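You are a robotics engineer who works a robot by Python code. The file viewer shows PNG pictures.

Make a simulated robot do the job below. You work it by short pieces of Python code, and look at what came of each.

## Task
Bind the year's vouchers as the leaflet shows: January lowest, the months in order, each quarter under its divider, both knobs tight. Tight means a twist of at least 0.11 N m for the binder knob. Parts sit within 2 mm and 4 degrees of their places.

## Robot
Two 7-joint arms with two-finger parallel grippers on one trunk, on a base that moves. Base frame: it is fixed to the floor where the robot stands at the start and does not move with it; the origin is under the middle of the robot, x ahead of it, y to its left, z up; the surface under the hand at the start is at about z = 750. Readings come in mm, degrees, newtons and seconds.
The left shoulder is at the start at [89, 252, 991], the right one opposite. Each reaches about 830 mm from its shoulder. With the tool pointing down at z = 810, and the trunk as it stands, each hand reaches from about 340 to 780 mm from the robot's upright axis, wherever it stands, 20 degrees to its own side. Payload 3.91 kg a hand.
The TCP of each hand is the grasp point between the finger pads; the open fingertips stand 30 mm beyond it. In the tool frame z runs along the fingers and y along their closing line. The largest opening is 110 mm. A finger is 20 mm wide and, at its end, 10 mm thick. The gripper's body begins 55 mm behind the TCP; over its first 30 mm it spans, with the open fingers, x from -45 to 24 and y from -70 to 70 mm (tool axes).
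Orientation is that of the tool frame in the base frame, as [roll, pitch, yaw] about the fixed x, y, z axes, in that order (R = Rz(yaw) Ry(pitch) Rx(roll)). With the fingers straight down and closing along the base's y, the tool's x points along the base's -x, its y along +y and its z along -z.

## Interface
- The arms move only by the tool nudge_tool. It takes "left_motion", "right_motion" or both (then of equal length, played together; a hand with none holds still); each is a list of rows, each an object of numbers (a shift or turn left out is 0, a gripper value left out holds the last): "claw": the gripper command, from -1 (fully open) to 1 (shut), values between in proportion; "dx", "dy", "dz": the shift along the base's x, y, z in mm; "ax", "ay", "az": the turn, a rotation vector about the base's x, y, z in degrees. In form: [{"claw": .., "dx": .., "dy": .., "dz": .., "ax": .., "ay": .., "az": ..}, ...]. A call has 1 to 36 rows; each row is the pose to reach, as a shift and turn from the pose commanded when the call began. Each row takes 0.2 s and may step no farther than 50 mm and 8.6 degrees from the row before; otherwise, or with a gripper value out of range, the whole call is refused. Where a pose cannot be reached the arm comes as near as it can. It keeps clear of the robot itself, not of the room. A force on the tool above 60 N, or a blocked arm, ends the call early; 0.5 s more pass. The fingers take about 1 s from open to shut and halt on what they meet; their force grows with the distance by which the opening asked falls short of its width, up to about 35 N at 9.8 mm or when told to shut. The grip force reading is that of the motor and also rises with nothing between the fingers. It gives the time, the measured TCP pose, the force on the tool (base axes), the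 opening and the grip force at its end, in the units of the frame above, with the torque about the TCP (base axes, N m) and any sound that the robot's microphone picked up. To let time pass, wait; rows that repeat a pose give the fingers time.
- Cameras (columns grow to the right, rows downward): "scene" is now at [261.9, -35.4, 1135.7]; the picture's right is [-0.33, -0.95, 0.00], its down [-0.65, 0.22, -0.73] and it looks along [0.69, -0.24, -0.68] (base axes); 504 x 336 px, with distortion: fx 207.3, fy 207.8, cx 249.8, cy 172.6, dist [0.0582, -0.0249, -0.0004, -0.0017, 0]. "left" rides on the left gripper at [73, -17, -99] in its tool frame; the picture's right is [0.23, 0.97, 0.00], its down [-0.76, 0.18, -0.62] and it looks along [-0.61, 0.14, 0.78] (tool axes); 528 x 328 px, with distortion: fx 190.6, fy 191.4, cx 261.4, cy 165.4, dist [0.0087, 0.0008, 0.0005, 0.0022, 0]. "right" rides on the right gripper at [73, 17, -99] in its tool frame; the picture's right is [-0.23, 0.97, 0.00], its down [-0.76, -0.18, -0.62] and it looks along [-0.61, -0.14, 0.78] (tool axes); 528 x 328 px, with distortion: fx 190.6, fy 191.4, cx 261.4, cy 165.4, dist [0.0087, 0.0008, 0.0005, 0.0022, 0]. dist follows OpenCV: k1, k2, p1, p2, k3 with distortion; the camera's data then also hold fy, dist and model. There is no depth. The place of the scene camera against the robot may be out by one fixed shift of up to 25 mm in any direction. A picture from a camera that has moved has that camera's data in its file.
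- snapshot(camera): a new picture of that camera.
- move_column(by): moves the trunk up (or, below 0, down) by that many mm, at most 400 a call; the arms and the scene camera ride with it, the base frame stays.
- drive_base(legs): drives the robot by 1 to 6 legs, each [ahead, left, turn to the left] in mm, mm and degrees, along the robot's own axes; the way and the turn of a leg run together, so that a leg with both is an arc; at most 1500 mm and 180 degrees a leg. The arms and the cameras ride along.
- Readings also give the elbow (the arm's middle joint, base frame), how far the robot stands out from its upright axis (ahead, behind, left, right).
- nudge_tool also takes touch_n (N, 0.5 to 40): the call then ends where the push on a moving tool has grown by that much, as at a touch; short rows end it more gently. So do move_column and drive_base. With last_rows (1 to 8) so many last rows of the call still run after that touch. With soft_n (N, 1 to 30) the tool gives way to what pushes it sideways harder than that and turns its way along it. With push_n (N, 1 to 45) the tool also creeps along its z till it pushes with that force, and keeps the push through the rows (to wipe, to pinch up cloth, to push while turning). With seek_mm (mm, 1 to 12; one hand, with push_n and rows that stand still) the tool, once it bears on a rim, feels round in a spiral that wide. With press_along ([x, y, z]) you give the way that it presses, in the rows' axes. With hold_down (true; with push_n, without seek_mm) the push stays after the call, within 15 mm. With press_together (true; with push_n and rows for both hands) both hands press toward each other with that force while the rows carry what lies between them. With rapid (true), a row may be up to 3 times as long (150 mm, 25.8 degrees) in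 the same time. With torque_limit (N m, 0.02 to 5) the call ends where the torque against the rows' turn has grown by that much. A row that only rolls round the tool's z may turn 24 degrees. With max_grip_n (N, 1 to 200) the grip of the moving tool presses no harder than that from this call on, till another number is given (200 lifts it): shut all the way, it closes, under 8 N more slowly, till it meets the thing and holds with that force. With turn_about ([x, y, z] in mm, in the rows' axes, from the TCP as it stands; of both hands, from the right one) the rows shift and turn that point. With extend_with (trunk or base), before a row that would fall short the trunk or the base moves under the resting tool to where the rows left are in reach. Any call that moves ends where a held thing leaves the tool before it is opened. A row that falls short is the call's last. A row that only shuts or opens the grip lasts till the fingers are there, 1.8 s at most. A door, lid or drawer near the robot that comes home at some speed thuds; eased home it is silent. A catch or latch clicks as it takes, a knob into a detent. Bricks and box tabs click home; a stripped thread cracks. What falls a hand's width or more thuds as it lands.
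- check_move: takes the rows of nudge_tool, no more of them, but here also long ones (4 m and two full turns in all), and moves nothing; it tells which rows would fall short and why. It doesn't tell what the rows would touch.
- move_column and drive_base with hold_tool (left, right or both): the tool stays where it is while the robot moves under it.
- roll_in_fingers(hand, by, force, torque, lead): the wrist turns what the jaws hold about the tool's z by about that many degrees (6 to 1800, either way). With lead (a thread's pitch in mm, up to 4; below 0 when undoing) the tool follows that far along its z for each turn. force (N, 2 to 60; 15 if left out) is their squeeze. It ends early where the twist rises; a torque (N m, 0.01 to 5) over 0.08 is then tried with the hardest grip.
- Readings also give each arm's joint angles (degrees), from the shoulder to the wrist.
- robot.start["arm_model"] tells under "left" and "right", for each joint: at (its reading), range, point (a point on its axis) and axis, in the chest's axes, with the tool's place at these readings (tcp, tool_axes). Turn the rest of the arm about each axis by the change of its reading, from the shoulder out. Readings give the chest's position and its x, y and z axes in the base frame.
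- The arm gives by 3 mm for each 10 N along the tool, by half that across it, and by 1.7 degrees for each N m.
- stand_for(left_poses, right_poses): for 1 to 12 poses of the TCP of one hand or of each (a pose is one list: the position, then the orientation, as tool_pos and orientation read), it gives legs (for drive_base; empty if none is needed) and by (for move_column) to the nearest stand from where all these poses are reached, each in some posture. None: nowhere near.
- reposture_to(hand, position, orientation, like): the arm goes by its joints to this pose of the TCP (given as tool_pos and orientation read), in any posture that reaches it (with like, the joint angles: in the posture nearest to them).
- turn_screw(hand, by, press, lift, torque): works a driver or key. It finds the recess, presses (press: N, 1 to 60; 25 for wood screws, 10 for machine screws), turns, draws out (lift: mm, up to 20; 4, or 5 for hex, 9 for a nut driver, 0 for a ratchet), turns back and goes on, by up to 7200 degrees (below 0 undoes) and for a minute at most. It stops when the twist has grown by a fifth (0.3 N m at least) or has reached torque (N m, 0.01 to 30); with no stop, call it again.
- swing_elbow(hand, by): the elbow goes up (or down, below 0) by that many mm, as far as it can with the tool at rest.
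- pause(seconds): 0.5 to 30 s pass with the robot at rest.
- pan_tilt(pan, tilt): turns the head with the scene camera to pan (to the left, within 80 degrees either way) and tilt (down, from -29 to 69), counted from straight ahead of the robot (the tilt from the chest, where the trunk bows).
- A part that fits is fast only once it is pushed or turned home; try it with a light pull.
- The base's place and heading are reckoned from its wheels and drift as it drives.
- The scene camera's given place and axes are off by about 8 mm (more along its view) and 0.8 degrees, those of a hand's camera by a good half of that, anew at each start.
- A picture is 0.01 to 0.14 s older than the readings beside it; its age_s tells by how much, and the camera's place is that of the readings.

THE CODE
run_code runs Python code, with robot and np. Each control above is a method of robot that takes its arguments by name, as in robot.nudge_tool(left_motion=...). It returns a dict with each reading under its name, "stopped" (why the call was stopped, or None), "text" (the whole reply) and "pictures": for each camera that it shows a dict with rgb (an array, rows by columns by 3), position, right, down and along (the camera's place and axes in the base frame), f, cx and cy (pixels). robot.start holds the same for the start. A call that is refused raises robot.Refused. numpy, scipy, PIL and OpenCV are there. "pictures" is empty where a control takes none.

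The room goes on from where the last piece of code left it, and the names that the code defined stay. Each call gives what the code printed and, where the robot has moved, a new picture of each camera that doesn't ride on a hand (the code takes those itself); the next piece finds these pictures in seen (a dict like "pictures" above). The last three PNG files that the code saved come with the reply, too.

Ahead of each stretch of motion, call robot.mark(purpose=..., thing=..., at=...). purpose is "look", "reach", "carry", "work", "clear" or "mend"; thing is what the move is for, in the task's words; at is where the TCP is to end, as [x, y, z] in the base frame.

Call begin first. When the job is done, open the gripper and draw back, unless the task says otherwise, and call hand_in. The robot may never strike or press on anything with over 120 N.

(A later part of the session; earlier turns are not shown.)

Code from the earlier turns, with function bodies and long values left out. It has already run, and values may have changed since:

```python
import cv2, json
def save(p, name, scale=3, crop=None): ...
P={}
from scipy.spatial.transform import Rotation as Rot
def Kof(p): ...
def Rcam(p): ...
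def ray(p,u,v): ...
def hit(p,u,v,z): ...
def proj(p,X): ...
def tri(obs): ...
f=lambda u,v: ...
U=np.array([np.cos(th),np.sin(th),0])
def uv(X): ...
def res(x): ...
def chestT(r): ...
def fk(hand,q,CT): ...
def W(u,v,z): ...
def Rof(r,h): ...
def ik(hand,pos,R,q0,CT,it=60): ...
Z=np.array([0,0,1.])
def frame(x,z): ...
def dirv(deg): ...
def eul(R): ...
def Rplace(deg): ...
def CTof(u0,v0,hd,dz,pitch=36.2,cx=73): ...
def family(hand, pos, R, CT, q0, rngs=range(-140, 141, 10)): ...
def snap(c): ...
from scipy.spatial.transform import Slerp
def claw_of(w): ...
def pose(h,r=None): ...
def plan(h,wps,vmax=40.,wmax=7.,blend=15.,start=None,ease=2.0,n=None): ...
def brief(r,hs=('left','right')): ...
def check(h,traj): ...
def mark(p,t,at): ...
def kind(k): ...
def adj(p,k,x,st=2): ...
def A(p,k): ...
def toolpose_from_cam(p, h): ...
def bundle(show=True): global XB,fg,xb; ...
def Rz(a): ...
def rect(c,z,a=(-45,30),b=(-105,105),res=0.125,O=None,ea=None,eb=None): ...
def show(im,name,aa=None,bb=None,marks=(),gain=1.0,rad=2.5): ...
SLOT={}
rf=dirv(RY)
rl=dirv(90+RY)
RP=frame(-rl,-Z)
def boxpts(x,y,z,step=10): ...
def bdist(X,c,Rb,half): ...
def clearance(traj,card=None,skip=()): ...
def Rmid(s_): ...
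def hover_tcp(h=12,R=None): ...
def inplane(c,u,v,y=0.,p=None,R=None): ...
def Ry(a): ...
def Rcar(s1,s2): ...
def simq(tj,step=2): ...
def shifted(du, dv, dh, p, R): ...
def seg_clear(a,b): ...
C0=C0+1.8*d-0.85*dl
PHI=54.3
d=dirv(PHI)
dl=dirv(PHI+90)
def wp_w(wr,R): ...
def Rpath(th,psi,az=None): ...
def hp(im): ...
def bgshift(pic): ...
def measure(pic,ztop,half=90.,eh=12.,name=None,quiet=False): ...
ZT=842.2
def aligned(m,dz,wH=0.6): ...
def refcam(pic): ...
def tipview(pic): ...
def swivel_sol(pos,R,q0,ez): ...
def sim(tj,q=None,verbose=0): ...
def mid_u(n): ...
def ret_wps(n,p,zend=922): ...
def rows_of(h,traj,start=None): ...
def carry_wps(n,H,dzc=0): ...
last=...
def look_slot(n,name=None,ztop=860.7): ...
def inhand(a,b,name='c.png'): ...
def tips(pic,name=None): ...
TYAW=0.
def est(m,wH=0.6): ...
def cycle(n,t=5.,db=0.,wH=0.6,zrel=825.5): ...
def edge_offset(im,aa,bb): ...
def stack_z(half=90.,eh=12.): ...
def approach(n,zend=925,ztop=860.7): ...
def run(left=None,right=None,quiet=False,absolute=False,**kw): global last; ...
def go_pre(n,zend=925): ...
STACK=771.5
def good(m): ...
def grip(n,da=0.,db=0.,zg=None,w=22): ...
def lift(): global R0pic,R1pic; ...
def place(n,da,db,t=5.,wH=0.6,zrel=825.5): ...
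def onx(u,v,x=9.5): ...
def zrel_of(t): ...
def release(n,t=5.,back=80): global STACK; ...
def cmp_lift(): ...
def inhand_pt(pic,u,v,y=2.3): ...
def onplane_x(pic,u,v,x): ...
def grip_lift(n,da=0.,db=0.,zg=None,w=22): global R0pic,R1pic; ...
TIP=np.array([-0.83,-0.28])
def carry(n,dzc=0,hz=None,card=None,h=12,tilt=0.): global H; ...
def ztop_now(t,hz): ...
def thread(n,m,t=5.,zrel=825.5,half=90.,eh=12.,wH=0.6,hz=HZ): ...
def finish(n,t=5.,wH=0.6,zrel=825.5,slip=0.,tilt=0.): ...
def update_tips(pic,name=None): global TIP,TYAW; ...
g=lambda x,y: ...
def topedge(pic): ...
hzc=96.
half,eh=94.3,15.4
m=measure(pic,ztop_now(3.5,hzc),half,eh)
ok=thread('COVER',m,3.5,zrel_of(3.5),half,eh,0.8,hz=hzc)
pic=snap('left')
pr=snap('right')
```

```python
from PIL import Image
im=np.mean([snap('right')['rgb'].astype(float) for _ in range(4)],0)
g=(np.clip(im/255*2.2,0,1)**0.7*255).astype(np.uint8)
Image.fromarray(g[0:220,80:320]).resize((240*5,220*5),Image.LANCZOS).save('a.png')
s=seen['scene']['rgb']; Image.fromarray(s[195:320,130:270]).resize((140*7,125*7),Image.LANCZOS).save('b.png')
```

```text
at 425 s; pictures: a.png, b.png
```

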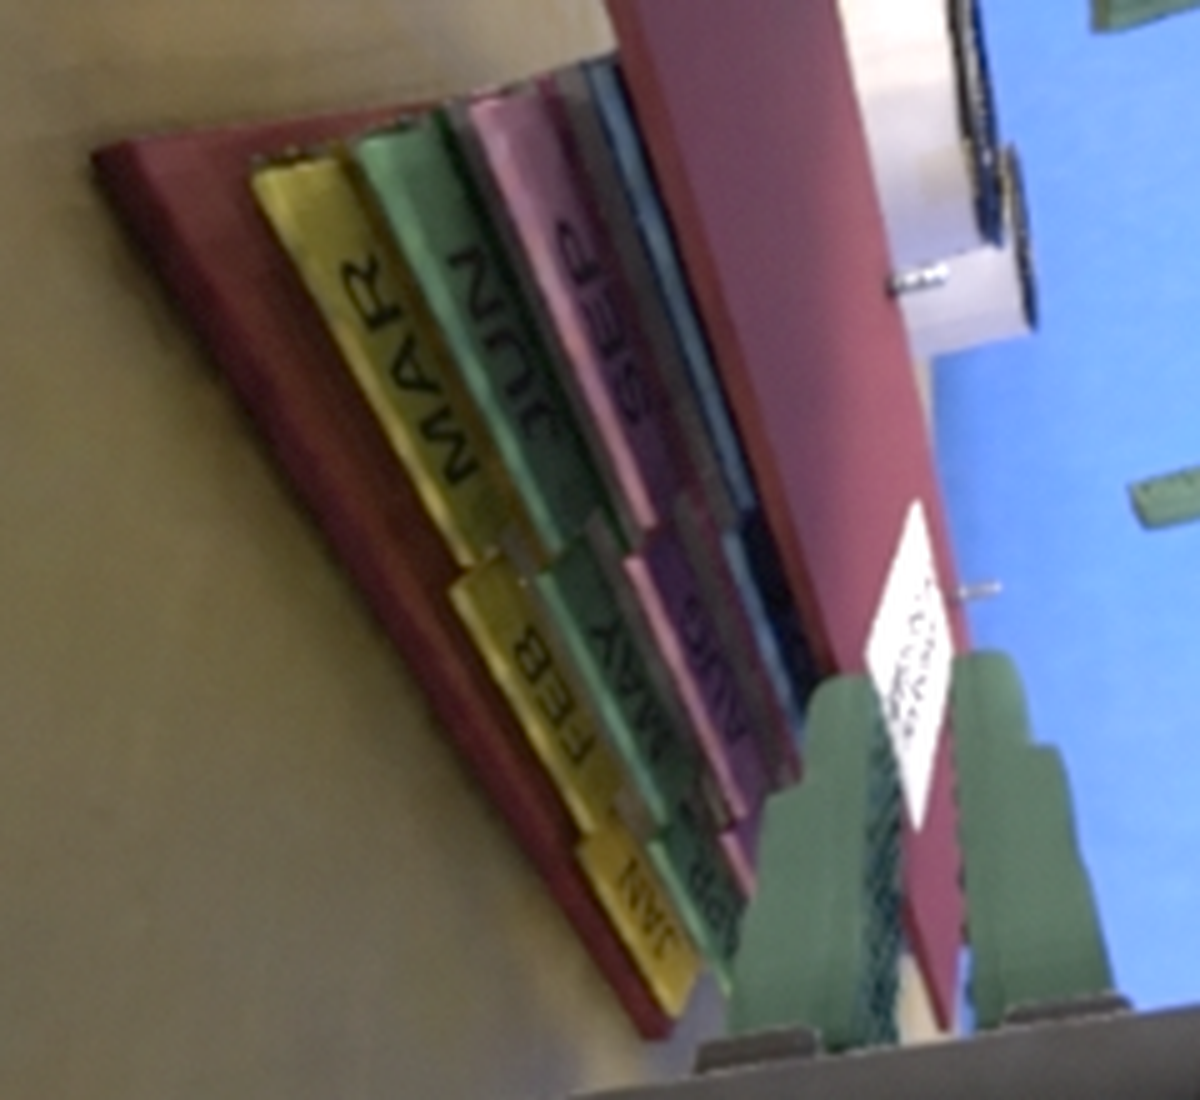

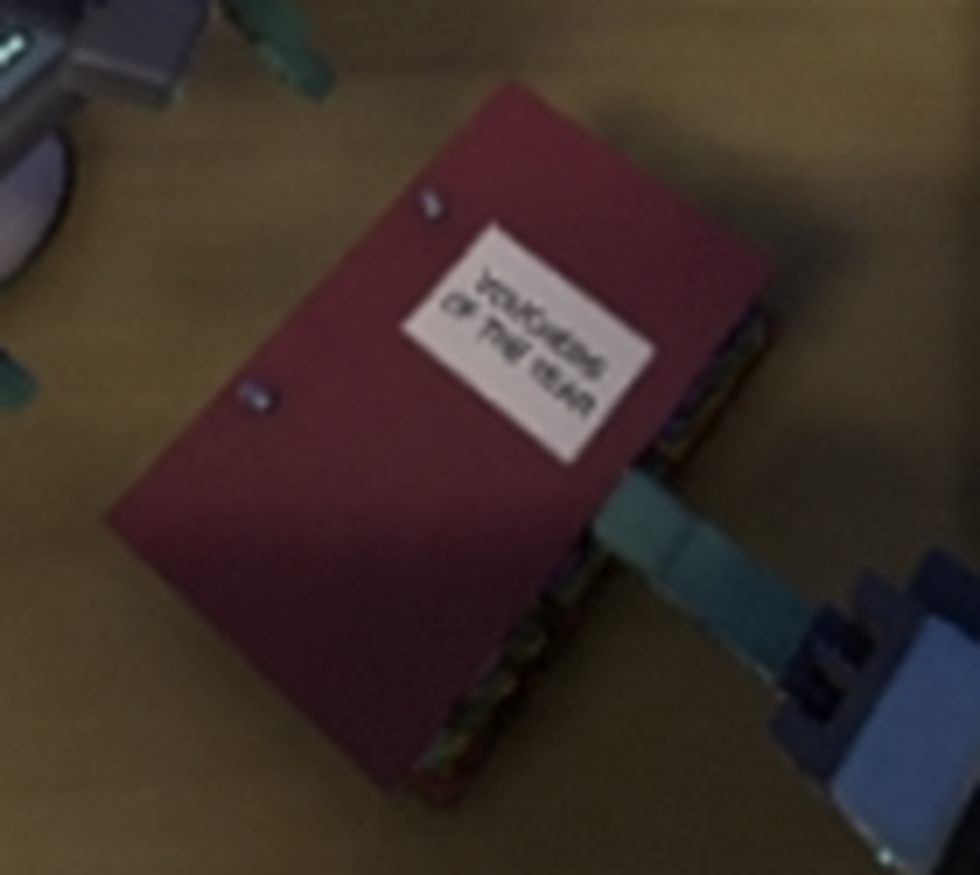

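```python
cr=A(pr,'r'); cs=A(seen['scene'],'s')
def B(a,b,z): return np.r_[(C0+a*d+b*dl)[:2],z]
def overlay(c,im,lines,crop,sc,name):
    o=cv2.resize(im[crop[1]:crop[3],crop[0]:crop[2]],None,fx=sc,fy=sc,interpolation=cv2.INTER_CUBIC).copy()
    for L,col in lines:
        L=np.array(L); X=np.vstack([np.linspace(L[i],L[i+1],12) for i in range(len(L)-1)])
        q=(proj(c,X)+0.5-[crop[0],crop[1]])*sc-0.5
        cv2.polylines(o,[np.round(q*16).astype(np.int32)],False,col,1,cv2.LINE_AA,4)
    if name: Image.fromarray(o).save(name)
    return o
def box(z,a0=-112.5,a1=14.5,h=94.3): return [B(a0,h-0.6,z),B(a0,-h-0.6,z),B(a1,-h-0.6,z),B(a1,h-0.6,z),B(a0,h-0.6,z)]
L=[(box(829),(0,255,0)),([B(-0.7,39.7,829),B(-0.7,39.7,842.2)],(255,0,0)),([B(-0.7,-40.3,829),B(-0.7,-40.3,842.2)],(255,0,0)),(box(750),(255,255,0))]
overlay(cr,g,L,(80,0,320,220),5,'a.png'); overlay(cs,s,L,(130,195,270,320),7,'b.png');
```

```text
at 425 s; pictures: a.png, b.png
```

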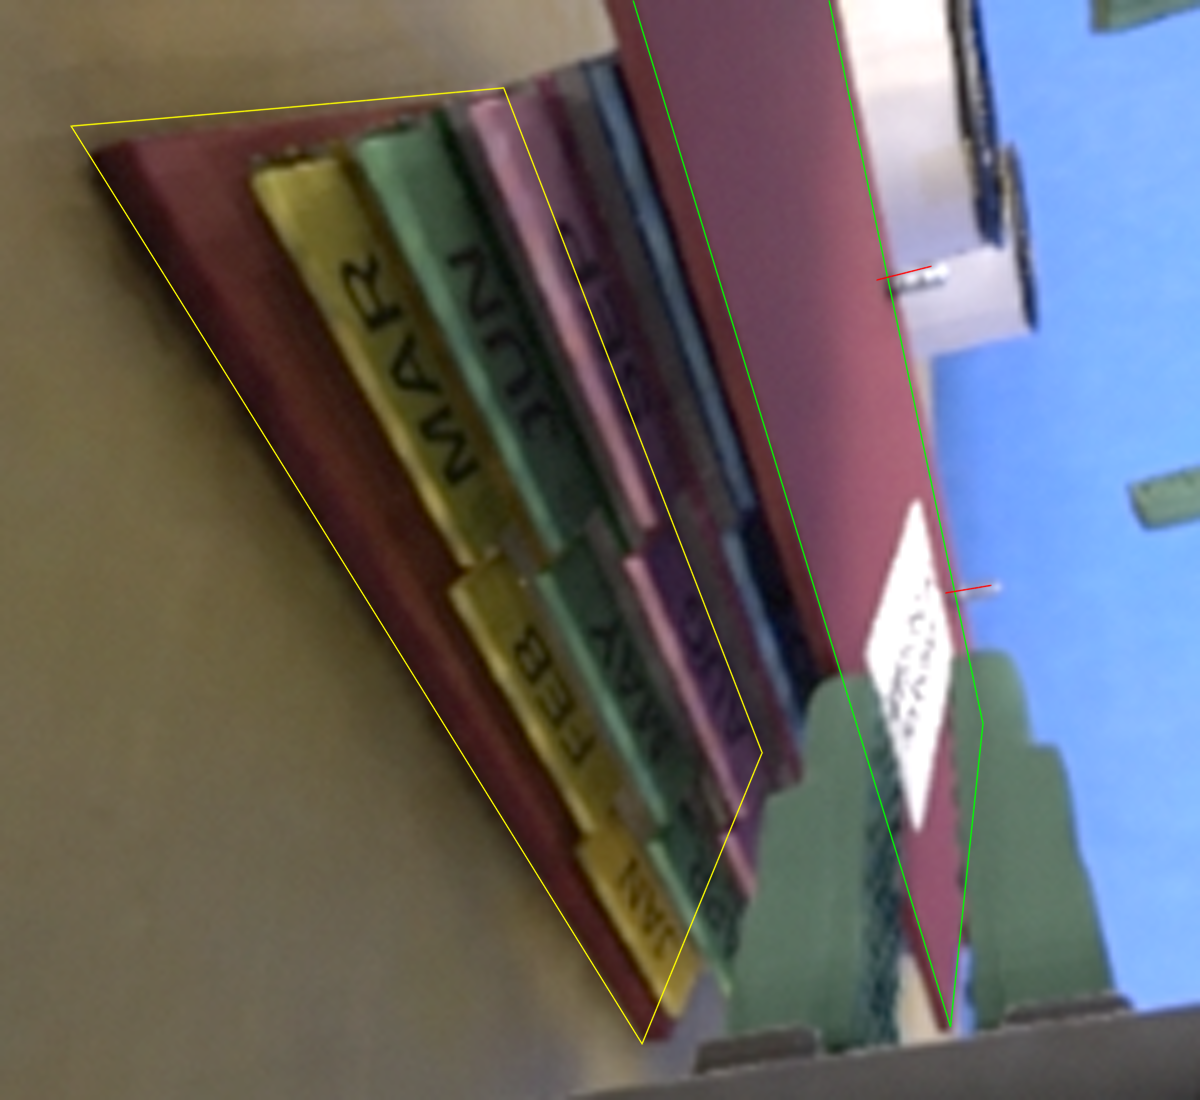

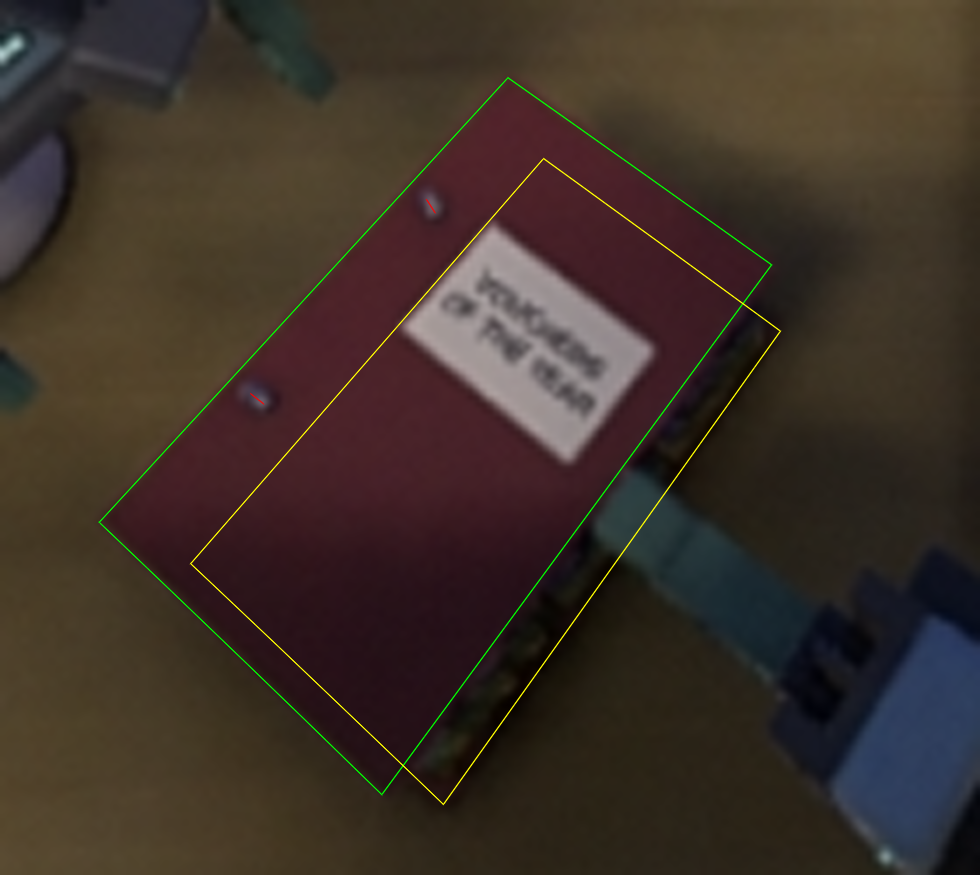

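```python
ss=[snap('scene') for _ in range(4)]; S=dict(ss[0]); S['rgb']=np.mean([x['rgb'].astype(float) for x in ss],0).astype(np.uint8); P['Sbar']=S
Ob=W(917,-72,756)
ims=[]
for c in (A(P['barB'],'r'),A(P['barA'],'r'),A(S,'s')):
    im,aa,bb=rect(c,759,a=(-40,40),b=(-80,80),res=0.2,O=Ob,ea=rf,eb=rl)
    ims.append(show(im,None,aa,bb,[(0,0,1),(0,40,1),(0,-40,1)],1.8))
Image.fromarray(np.vstack(ims)).save('a.png')
save(P['barB'],'b.png',10,(205,55,275,155))
print(P.keys())
print(uv(P['barB']['position']),uv(P['barA']['position']),uv(S['position']))
```

```text
dict_keys(['scene', 'left', 'right', 'sR', 'sL', 'scene1', 'left1', 'right1', 'scene2', 'down', 'scene3', 'left3', 'right3', 'left4', 'left5', 'left6', 'left7', 'left8', 'right9', 'right10', 'right11', 'right12', 's13', 'l13', 'r13', 's14', 'r14', 'r15', 'l16', 'r17', 'l18', 'r18', 'barA', 'barB', 'barC', 'Sbar'])
[ 855.58 -143.01 1021.8 ] [ 811.14 -141.09 1023.1 ] [ 420.62  300.26 1351.2 ]
at 425 s; pictures: a.png, b.png
```

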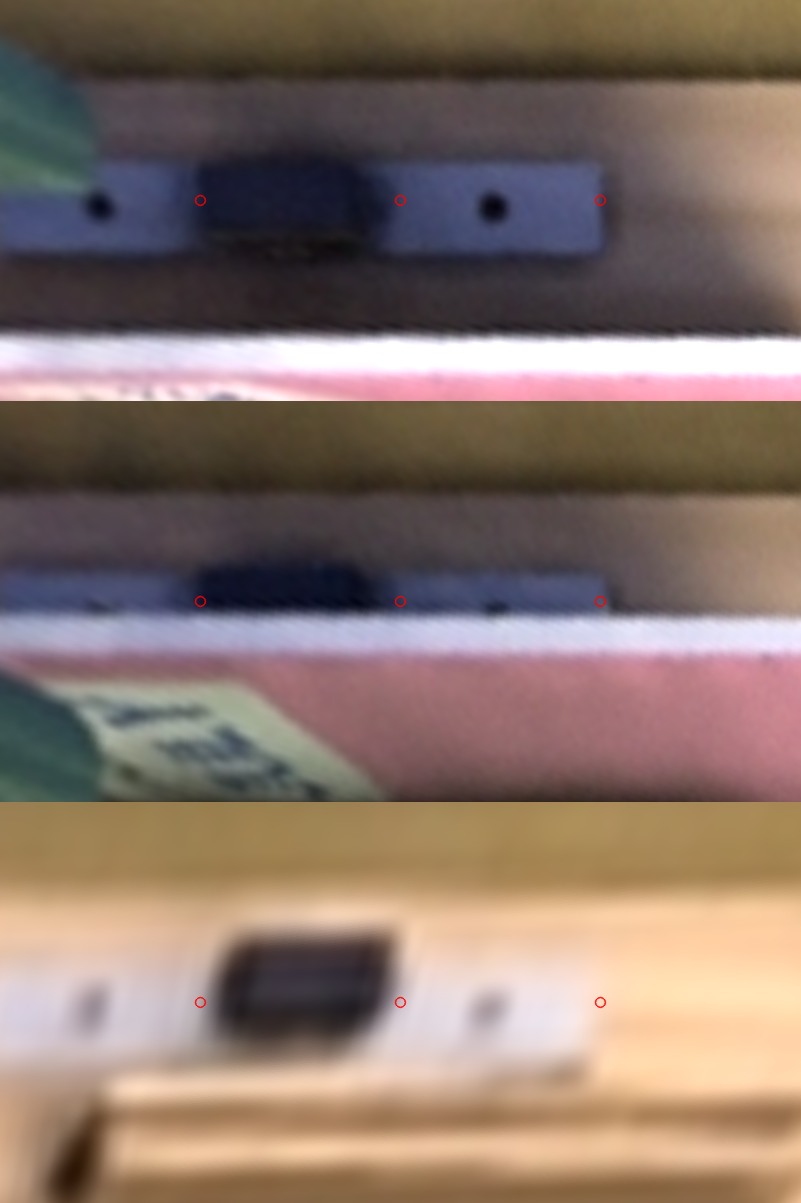

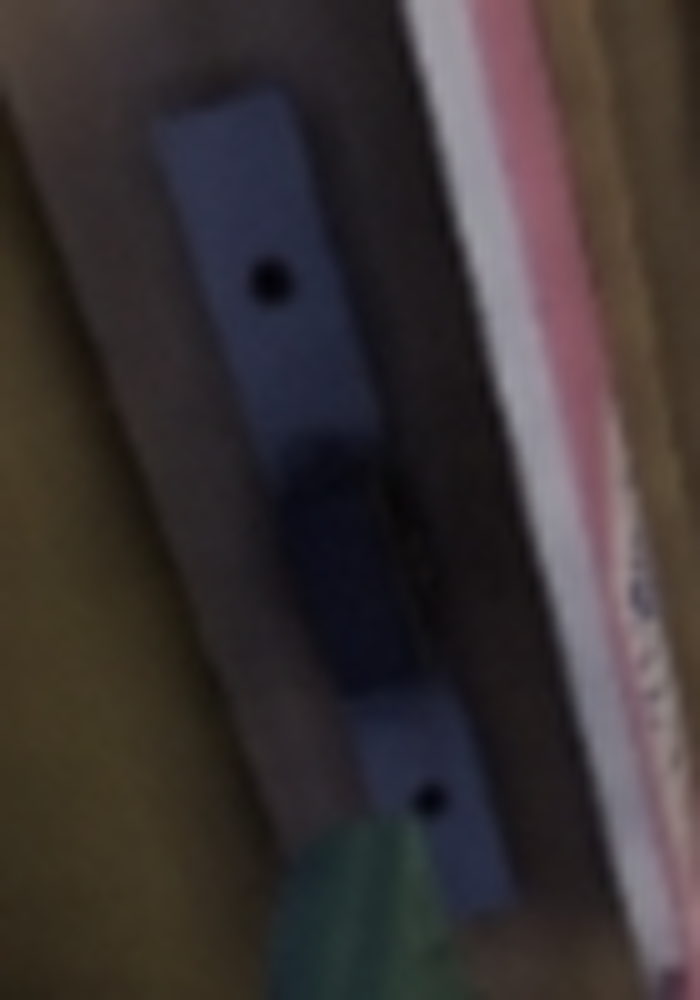

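```python
T=tips(snap('left')); print({k:v for k,v in T.items() if k!='im'}); Image.fromarray(T['im']).resize((T['im'].shape[1]*3,T['im'].shape[0]*3)).save('a.png'); print(TYAW)
print(SLOT)
```

```text
{'a': array([-0.8 , -0.81]), 'b': array([ 42.19, -42.38]), 'gl': array([-0.89,  0.15])}
-0.08477445204199908
{'Q1': array([ 527.25, -256.88,    0.  ]), 'FEB': array([ 565.5 , -273.87,    0.  ]), 'AUG': array([ 603.75, -290.86,    0.  ]), 'MAR': array([ 641.99, -307.85,    0.  ]), 'OCT': array([ 680.24, -324.84,    0.  ]), 'JAN': array([ 718.49, -341.82,    0.  ]), 'MAY': array([ 756.73, -358.81,    0.  ]), 'JUL': array([ 794.98, -375.8 ,    0.  ]), 'Q2': array([609.55, -76.42,   0.  ]), 'Q3': array([647.8 , -93.41,   0.  ]), 'Q4': array([ 686.05, -110.4 ,    0.  ]), 'SEP': array([ 724.29, -127.39,    0.  ]), 'APR': array([ 762.54, -144.38,    0.  ]), 'JUN': array([ 807.69, -145.83,    0.  ]), 'NOV': array([ 839.03, -178.35,    0.  ]), 'DEC': array([ 877.28, -195.34,    0.  ]), 'COVER': array([ 914.61, -211.93,    0.  ])}
at 425 s; pictures: a.png
```

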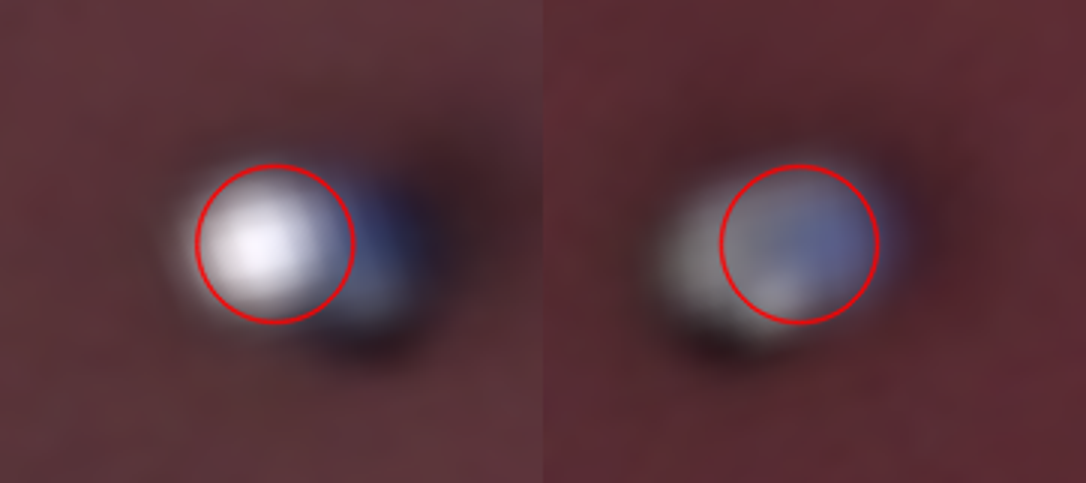

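```python
Bc=W(917,-72,0)-1.3*rf+21*rl
p,R=pose('right'); c=claw_of(34); e=PHI+90
wr=[(np.r_[p[:2],885]+22*U,Rpath(84,e-14,58),c),(W(597,325,925),Rpath(62,90,60),c),(W(690,265,935),Rpath(38,35,60),c),(W(800,120,925),Rpath(12,-35,50),c),(Bc+Z*880-8*rf,RP,c),(Bc+Z*835,RP,c)]
tr=plan('right',wr,vmax=55,wmax=11.5,blend=28); print(len(tr),check('right',tr)); print(clearance(tr)); print(sim(tr,verbose=4))
def Lside(az,el,dist,z):
    zt=-dirv(az)*np.cos(np.radians(el))-Z*np.sin(np.radians(el)); return np.r_[(C0+dist*dirv(az))[:2],z],frame(Z,zt)
pl,Rl=pose('left'); CT=chestT(last)
for az,el,dist,z in [(105,20,125,885),(105,30,130,885),(115,25,130,885),(95,30,130,885)]:
    pt,Rt=Lside(az,el,dist,z)
    tl=plan('left',[((pl+pt)/2+Z*12,Slerp([0,1],Rot.from_matrix([Rl,Rt]))(0.45).as_matrix(),-1),(pt,Rt,-1)],vmax=30,wmax=7,blend=15)
    q=np.array(last['left_joint angles'])
    for a_,b_,_ in tl: q,e_,pts=ik('left',a_,b_,q,CT)
    cam=pt+Rt@[73,-17,-99]
    print(az,el,len(tl),check('left',tl)[:300],q.round(),'elbow',uv(pts[3]).round(),'wrist',uv(pts[5]).round(),'cam',uv(cam).round())
```

```text
27 every row is in reach
[('wall', (24.7, 26)), ('table', (46.4, 0)), ('Lcam', (109.3, 8)), ('posts', (112.4, 4)), ('Lbody', (128.3, 6)), ('Lfing', (131.0, 6))]
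    0 [511. 350. 850.] [  72.   18. -136.  119.  -58.  -80. -159.] [ 592.   -4. 1008.] 0.0
    4 [560. 339. 902.] [  82.   29. -127.  131.  -42.  -66. -133.] [ 614.  -57. 1065.] 0.0
    8 [626. 307. 928.] [  94.   39. -116.  135.   -0.  -52. -113.] [ 620. -105. 1136.] 0.0
    12 [695. 257. 934.] [ 105.   45. -112.  126.   45.  -44. -103.] [ 616. -130. 1190.] 0.0
    16 [762. 169. 928.] [ 108.   49. -110.  113.   70.  -54.  -89.] [ 602. -151. 1204.] 0.0
    20 [836.  63. 910.] [ 107.   49. -109.   90.   88.  -63.  -76.] [ 601. -152. 1200.] 0.0
    24 [912. -49. 857.] [  98.   39. -107.   48.  100.  -68.  -71.] [ 628. -100. 1157.] 0.0
    26 [917. -51. 835.] [  95.   35. -106.   41.  102.  -67.  -75.] [ 633.  -83. 1141.] 0.0
(array([  94.89,   35.3 , -106.47,   40.65,  101.66,  -66.69,  -74.53]), 13, np.float64(0.1), 1000000000)
105 20 14 every row is in reach [  68.   77.  -94.  107.  -13.   41. -123.] elbow [ 302.  871. 1143.] wrist [520. 770. 950.] cam [565. 668. 987.]
105 30 13 every row is in reach [  76.   79.  -99.  112.  -30.   36. -107.] elbow [ 298.  875. 1159.] wrist [522. 761. 980.] cam [569. 655. 998.]
115 25 15 every row is in reach [  66.   83.  -96.  118.  -10.   26. -125.] elbow [ 271.  877. 1164.] wrist [471. 751. 965.] cam [534. 655. 993.]
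95 30 12 every row is in reach [  79.   73.  -97.  103.  -32.   48. -107.] elbow [ 333.  867. 1148.] wrist [573. 770. 980.] cam [600. 657. 998.]
at 425 s; pictures: scene
```

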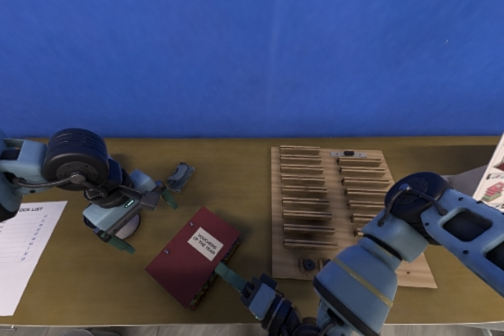

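```python
save(P['sL'],'a.png',2)
print(uv(P['sL']['position']),P['sL']['along'])
for X in (W(290,875,1160),W(290,950,750),W(520,770,750),W(412,900,750)): print(proj(P['sL'],X)*2)
print(check('right',tr+plan('right',[(Bc+Z*788,RP,c)],start=tr[-1])))
```

```text
[ 235.64  130.63 1145.8 ] [ 0.74  0.27 -0.62]
[[-45.     0.86]]
[[138.61 319.3 ]]
[[329.68 301.39]]
[[231.87 300.09]]
every row is in reach
at 425 s; pictures: scene, a.png
```

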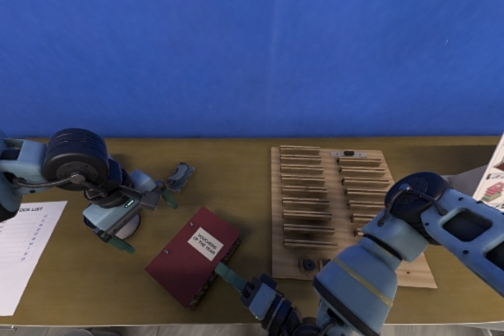

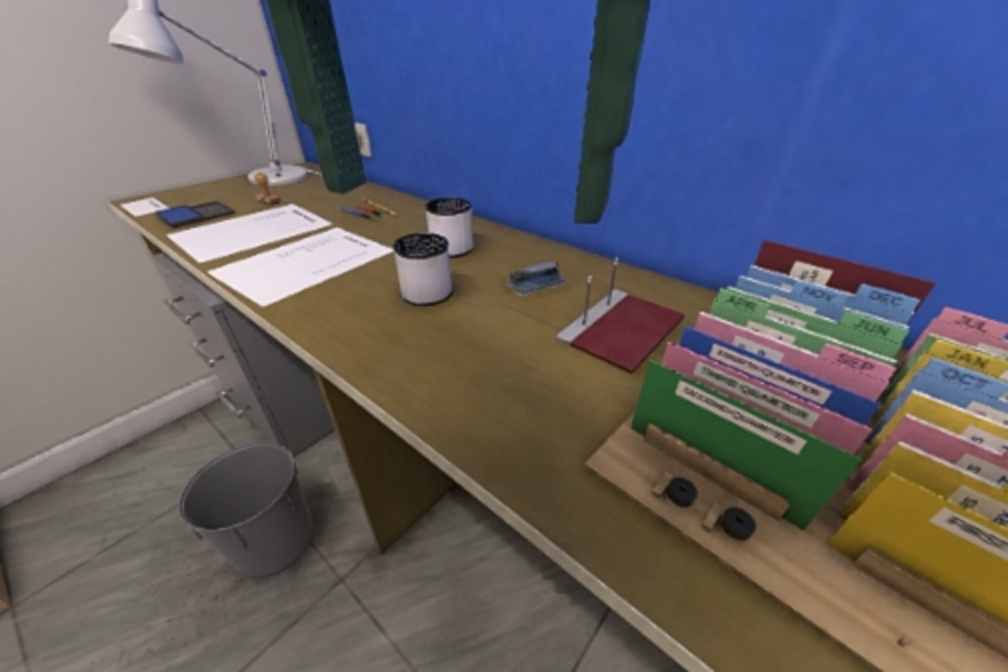

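```python
pt,Rt=Lside(110,25,130,890)
tl=plan('left',[((pl+pt)/2+Z*14,Slerp([0,1],Rot.from_matrix([Rl,Rt]))(0.45).as_matrix(),-1),(pt,Rt,-1)],vmax=30,wmax=7,blend=15,n=20)
print(check('left',tl))
mark('reach','clamp bar',Bc+Z*790)
run(left=tl,right=tr,rapid=True,absolute=True)
pr=snap('right'); P['barD']=pr; save(pr,'a.png',2); pl_=snap('left'); P['side0']=pl_; save(pl_,'b.png',2)
im,aa,bb=rect(A(pr,'r'),757,a=(-40,40),b=(-80,80),res=0.15,O=Bc,ea=rf,eb=rl); show(im,'c.png',aa,bb,[(0,0,1),(0,40,3),(0,-40,3)],1.8);
```

```text
every row is in reach
t 430.8 stopped: None []
  left [553.62 598.96 889.7 ] [-179.9, -65.0, -91.2] F [0.5, 1.0, 1.1] M [-0.01, -0.02, -0.01] w 108.6 0.1 q [69.1, 81.4, -95.2, 114.5, -17.8, 32.5, -117.9] elb [ 282.  874. 1160.]
  right [915.61 -50.09 833.4 ] [-180.0, -0.1, -113.9] F [1.0, -0.1, 0.7] M [-0.03, 0.01, -0.03] w 34.3 0.1 q [94.5, 36.1, -104.5, 42.0, 99.6, -67.1, -73.7] elb [ 631.  -87. 1139.]
at 431 s; pictures: scene, a.png, b.png, c.png
```

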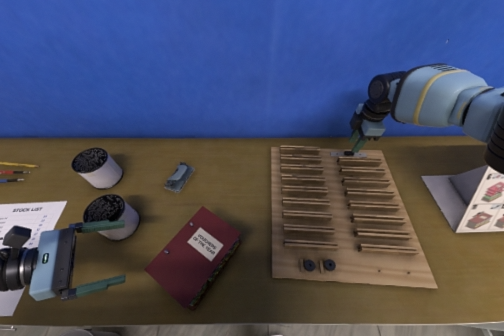

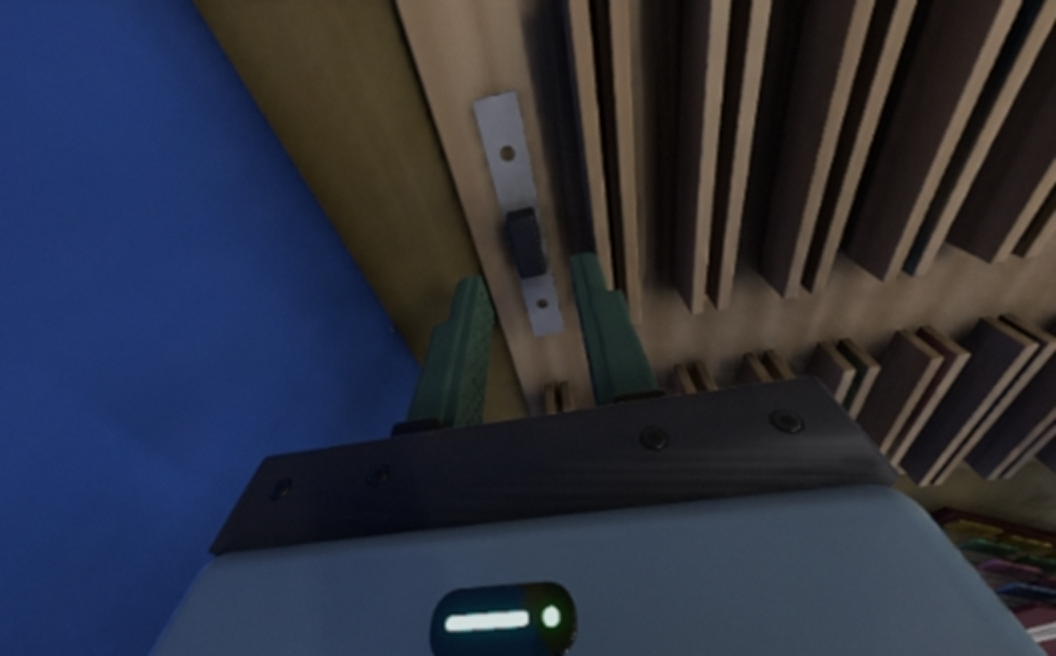

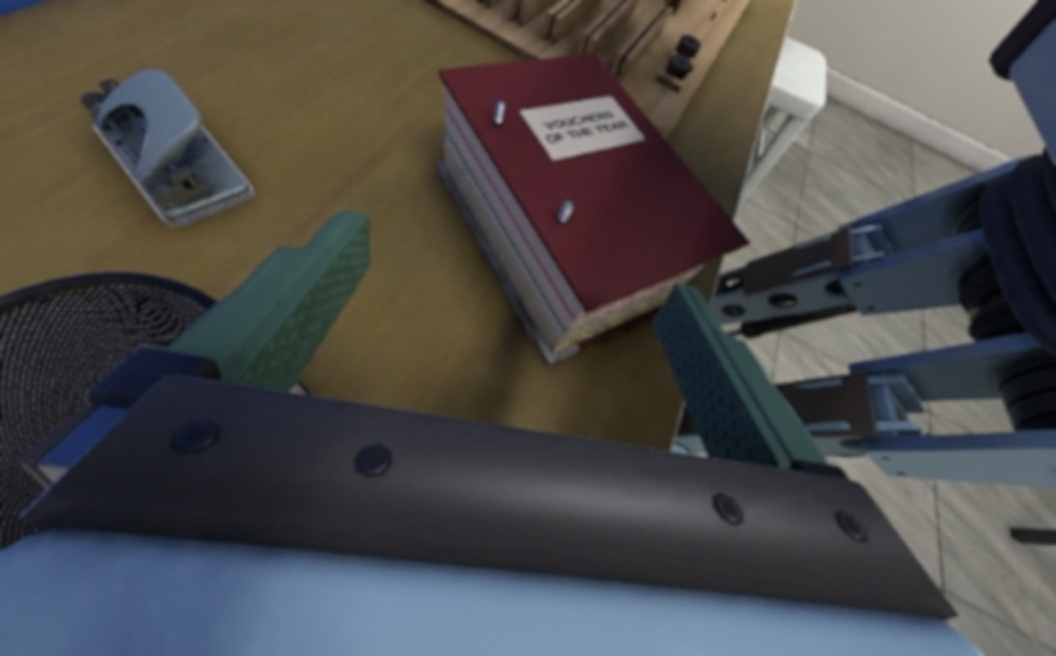

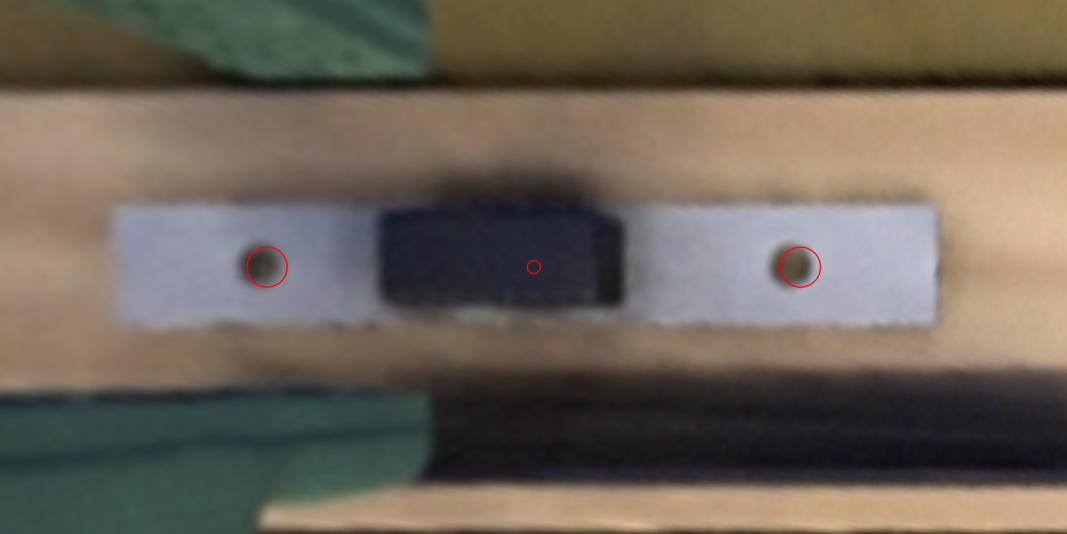

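```python
Bg=Bc+0.3*rf+1.3*rl+Z*790.5
tj=plan('right',[(Bg+Z*14,RP,claw_of(26)),(Bg,RP,claw_of(24),0.6)],vmax=22,blend=4)
run(right=tj+[(Bg,RP,1.0)]); 
pr=snap('right'); P['barE']=pr; save(pr,'a.png',4,(180,0,360,220)); print(last['right_grasp_force'])
```

```text
t 432.6 stopped: None []
  right [918.11 -50.75 793.  ] [180.0, 0.0, -113.9] F [0.4, 0.3, 0.1] M [-0.01, 0.01, -0.01] w 12.7 35.2 q [88.4, 29.2, -101.5, 27.9, 100.9, -65.3, -81.1] elb [ 634.  -49. 1102.]
35.2
at 433 s; pictures: scene, a.png
```

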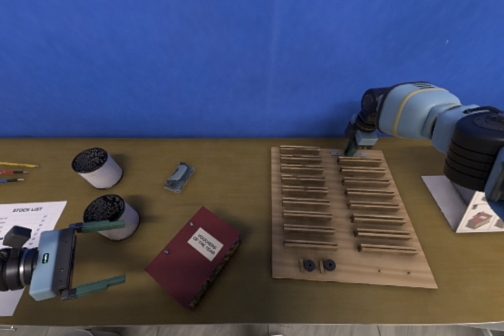

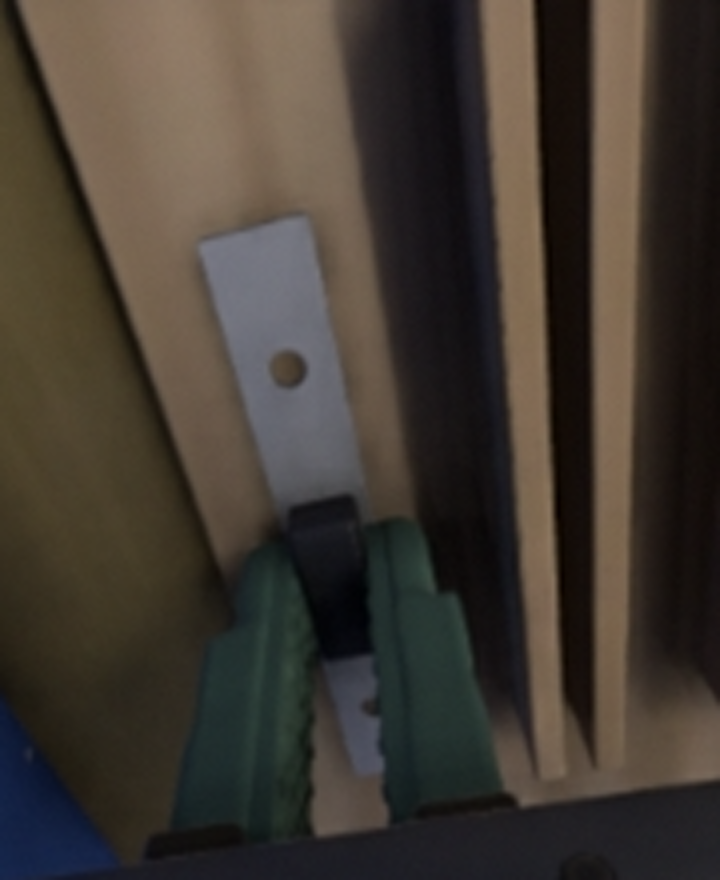

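```python
def avg(cam,n=4):
    ps=[snap(cam) for _ in range(n)]; o=dict(ps[-1]); o['rgb']=np.mean([x['rgb'].astype(np.float32) for x in ps],0); return o
def toolcam(pic,hand='right'):
    """camera in the tool frame, with z turned up so that rect can be used: axes (x, -y, -z)"""
    c=A(pic,hand[0]); p_,R_=toolpose_from_cam(pic,hand); M=R_@np.diag([1,-1,-1]); o=dict(c)
    o['position']=M.T@(c['position']-p_)
    for k in ('right','down','along'): o[k]=M.T@c[k]
    return o
pe=avg('right'); P['barE']=pe; ct=toolcam(pe); print(ct['position'])
ims=[]
for z in (-36,-25):
    im,aa,bb=rect(ct,z,a=(-20,20),b=(-75,75),res=0.125,O=np.zeros(3),ea=np.array([0,1.,0]),eb=np.array([-1.,0,0]))
    ims.append(show(im,None,aa,bb,[(0,40,3.1),(0,-40,3.1),(0,0,0.5),(0,15,0.5),(0,-15,0.5),(6,10,.5),(6,-10,.5),(-6,10,.5),(-6,-10,.5)],2.0))
Image.fromarray(np.vstack(ims)).save('a.png')
```

```text
[ 78.16 -14.34 101.57]
at 433 s; pictures: a.png
```

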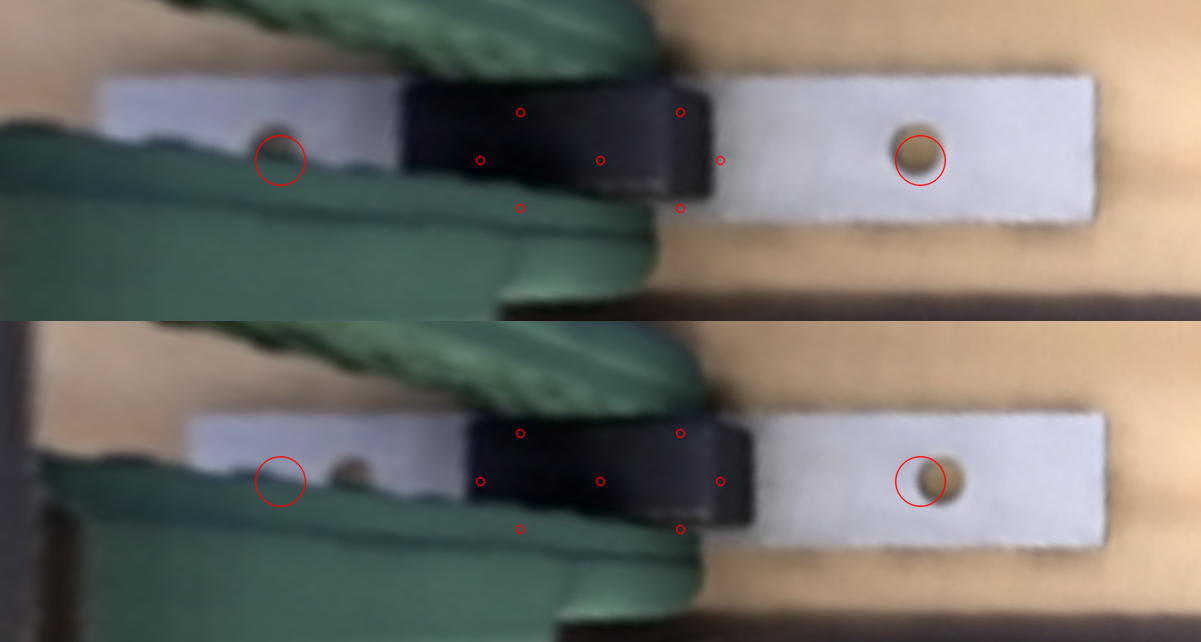

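```python
RB=frame(-dl,-Z)
p,R=pose('right'); Rm=lambda s:Slerp([0,1],Rot.from_matrix([RP,RB]))(s).as_matrix()
pv=B(-46,-18,897)
wps=[(p+Z*22,RP,1.0,0.6),(p+Z*70-15*rf,RP,1.0),(W(760,200,905),Rm(0.5),1.0),(B(-70,-75,905),Rm(0.95),1.0),(pv,RB,1.0,0.7)]
tj=[(p,R,1.0)]*2+plan('right',wps,vmax=45,wmax=7,blend=20)
card=np.array([[x,y,z] for x in (-62,0,62) for y in (-9,9) for z in (36,39)])
print(len(tj),check('right',tj),clearance(tj,card)); print(sim(tj,verbose=5))
tj2=plan('right',[(B(0,0,890),RB,1.0),(B(0,0,868),RB,1.0)],start=tj[-1]); print(check('right',tj+tj2),clearance(tj+tj2,None))
```

```text
21 every row is in reach [('wall', (23.5, 2)), ('posts', (37.0, 20)), ('Lfing', (86.3, 20)), ('Lcam', (120.1, 20)), ('Lbody', (134.3, 20)), ('table', (999.0, 0))]
    0 [918. -51. 793.] [  89.   30. -102.   30.  101.  -65.  -80.] [ 636.  -55. 1107.] 0.0
    5 [892. -30. 865.] [  99.   43. -105.   60.   95.  -69.  -64.] [ 619. -123. 1165.] 0.0
    10 [786. 154. 897.] [ 105.   38. -108.   94.   86.  -71.  -45.] [ 636.  -96. 1189.] 0.0
    15 [658. 328. 905.] [ 104.   15. -107.  104.   83.  -74.  -37.] [ 668.   32. 1184.] 0.0
    20 [587. 429. 897.] [ 102.   -3. -106.   96.   82.  -75.  -36.] [ 654.  139. 1169.] 0.0
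(array([ 101.67,   -3.28, -105.85,   95.87,   82.18,  -75.31,  -35.52]), 12, np.float64(0.1), 1000000000)
every row is in reach [('wall', (23.5, 2)), ('posts', (25.8, 23)), ('Lfing', (54.2, 25)), ('Lcam', (79.2, 25)), ('Lbody', (93.2, 24)), ('table', (999.0, 0))]
at 433 s; pictures: scene
```

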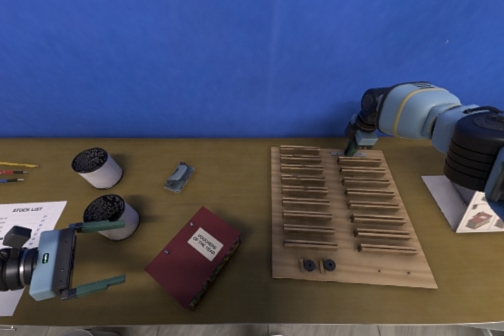

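```python
mark('carry','clamp bar',B(0,0,869))
run(right=[(p,R,1.0)]+tj)
pr=avg('right'); P['barF']=pr; pl_=avg('left'); P['side1']=pl_
def sv(p,name,sc=2,crop=None,gain=1.0):
    q=dict(p); q['rgb']=np.clip(p['rgb']*gain,0,255).astype(np.uint8); save(q,name,sc,crop)
sv(pr,'a.png',3,(100,0,400,220)); sv(pl_,'b.png')
```

```text
t 437.3 stopped: None []
  right [587.96 429.45 896.3 ] [179.9, 0.3, -56.5] F [-0.6, -0.7, -1.0] M [0.0, -0.03, 0.02] w 12.7 34.9 q [102.3, -3.6, -106.6, 95.3, 83.2, -74.3, -36.0] elb [ 653.  141. 1172.]
at 437 s; pictures: scene, a.png, b.png
```

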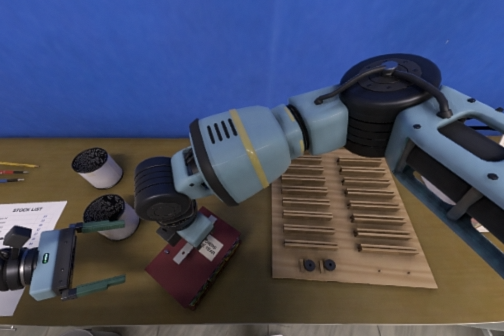

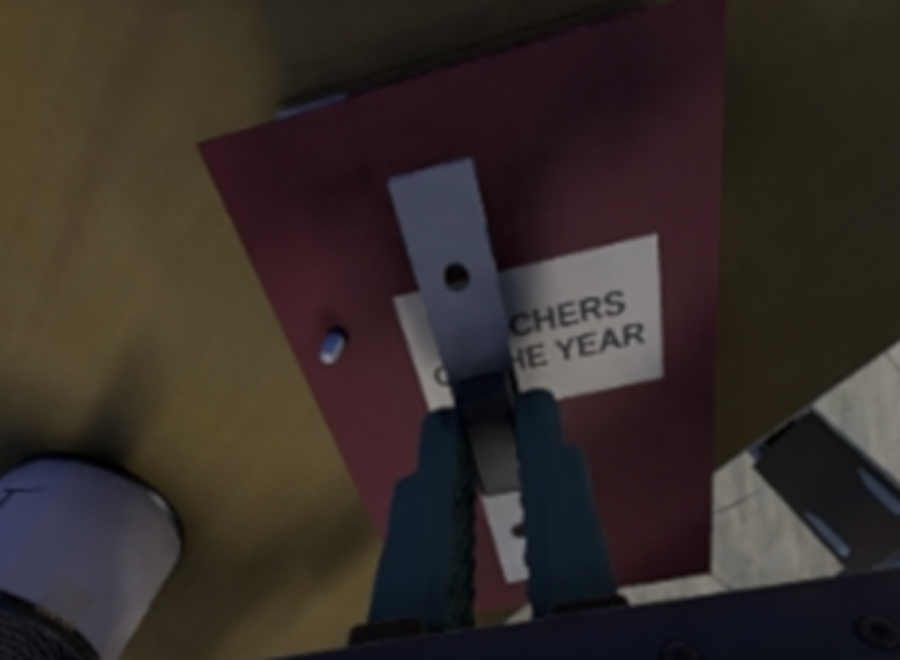

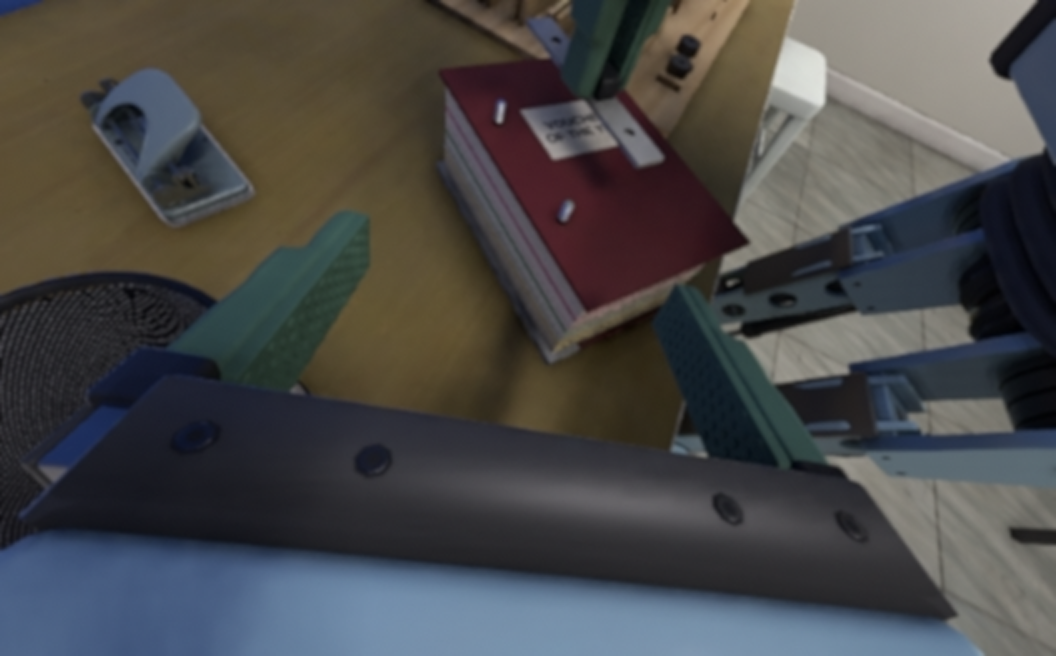

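```python
cr=A(pr,'r'); cl=A(pl_,'l'); p,R=pose('right')
def ab(X): return np.array([(X-C0)@d,(X-C0)@dl,X[2]])
print(ab(p), ab(cr['position']), ab(cl['position']))
ims=[]
im,aa,bb=rect(cr,843,a=(-12,22),b=(-105,45),res=0.125); ims.append(show(im,None,aa,bb,[(-0.8,-40.2,2.5),(-0.8,39.8,2.5)],2.2))
im,aa,bb=rect(cr,830,a=(-12,22),b=(-105,45),res=0.125); ims.append(show(im,None,aa,bb,[(-0.8,-40.2,2.5),(-0.8,39.8,2.5)]+[(14.5,x,0.3) for x in range(-95,40,10)],2.2))
im,aa,bb=rect(cr,p[2]-36,a=(-62,-30),b=(-105,45),res=0.125); ims.append(show(im,None,aa,bb,[(ab(p)[0],ab(p)[1]+40,3.1),(ab(p)[0],ab(p)[1]-40,3.1)],2.2))
Image.fromarray(np.vstack(ims)).save('a.png')
sv(pl_,'b.png',8,(230,0,350,125),1.3)
mc=measure(pic,829,half,eh)
```

```text
[-44.89 -18.99 896.3 ] [-60.05 -95.91 997.01] [117.34 141.38 986.97]
  meas {'E': array([-1.  , -0.61]), 'H': array([-0.74, -1.15]), 'yawE': np.float64(-0.06), 'yawH': np.float64(0.11), 'z': np.float64(829.94), 'sp': np.float64(81.36), 'D': array([8.44, 6.3 ]), 'sh': array([-0.04, -0.05,  1.  ]), 'nok': np.int64(20)}
at 437 s; pictures: a.png, b.png
```

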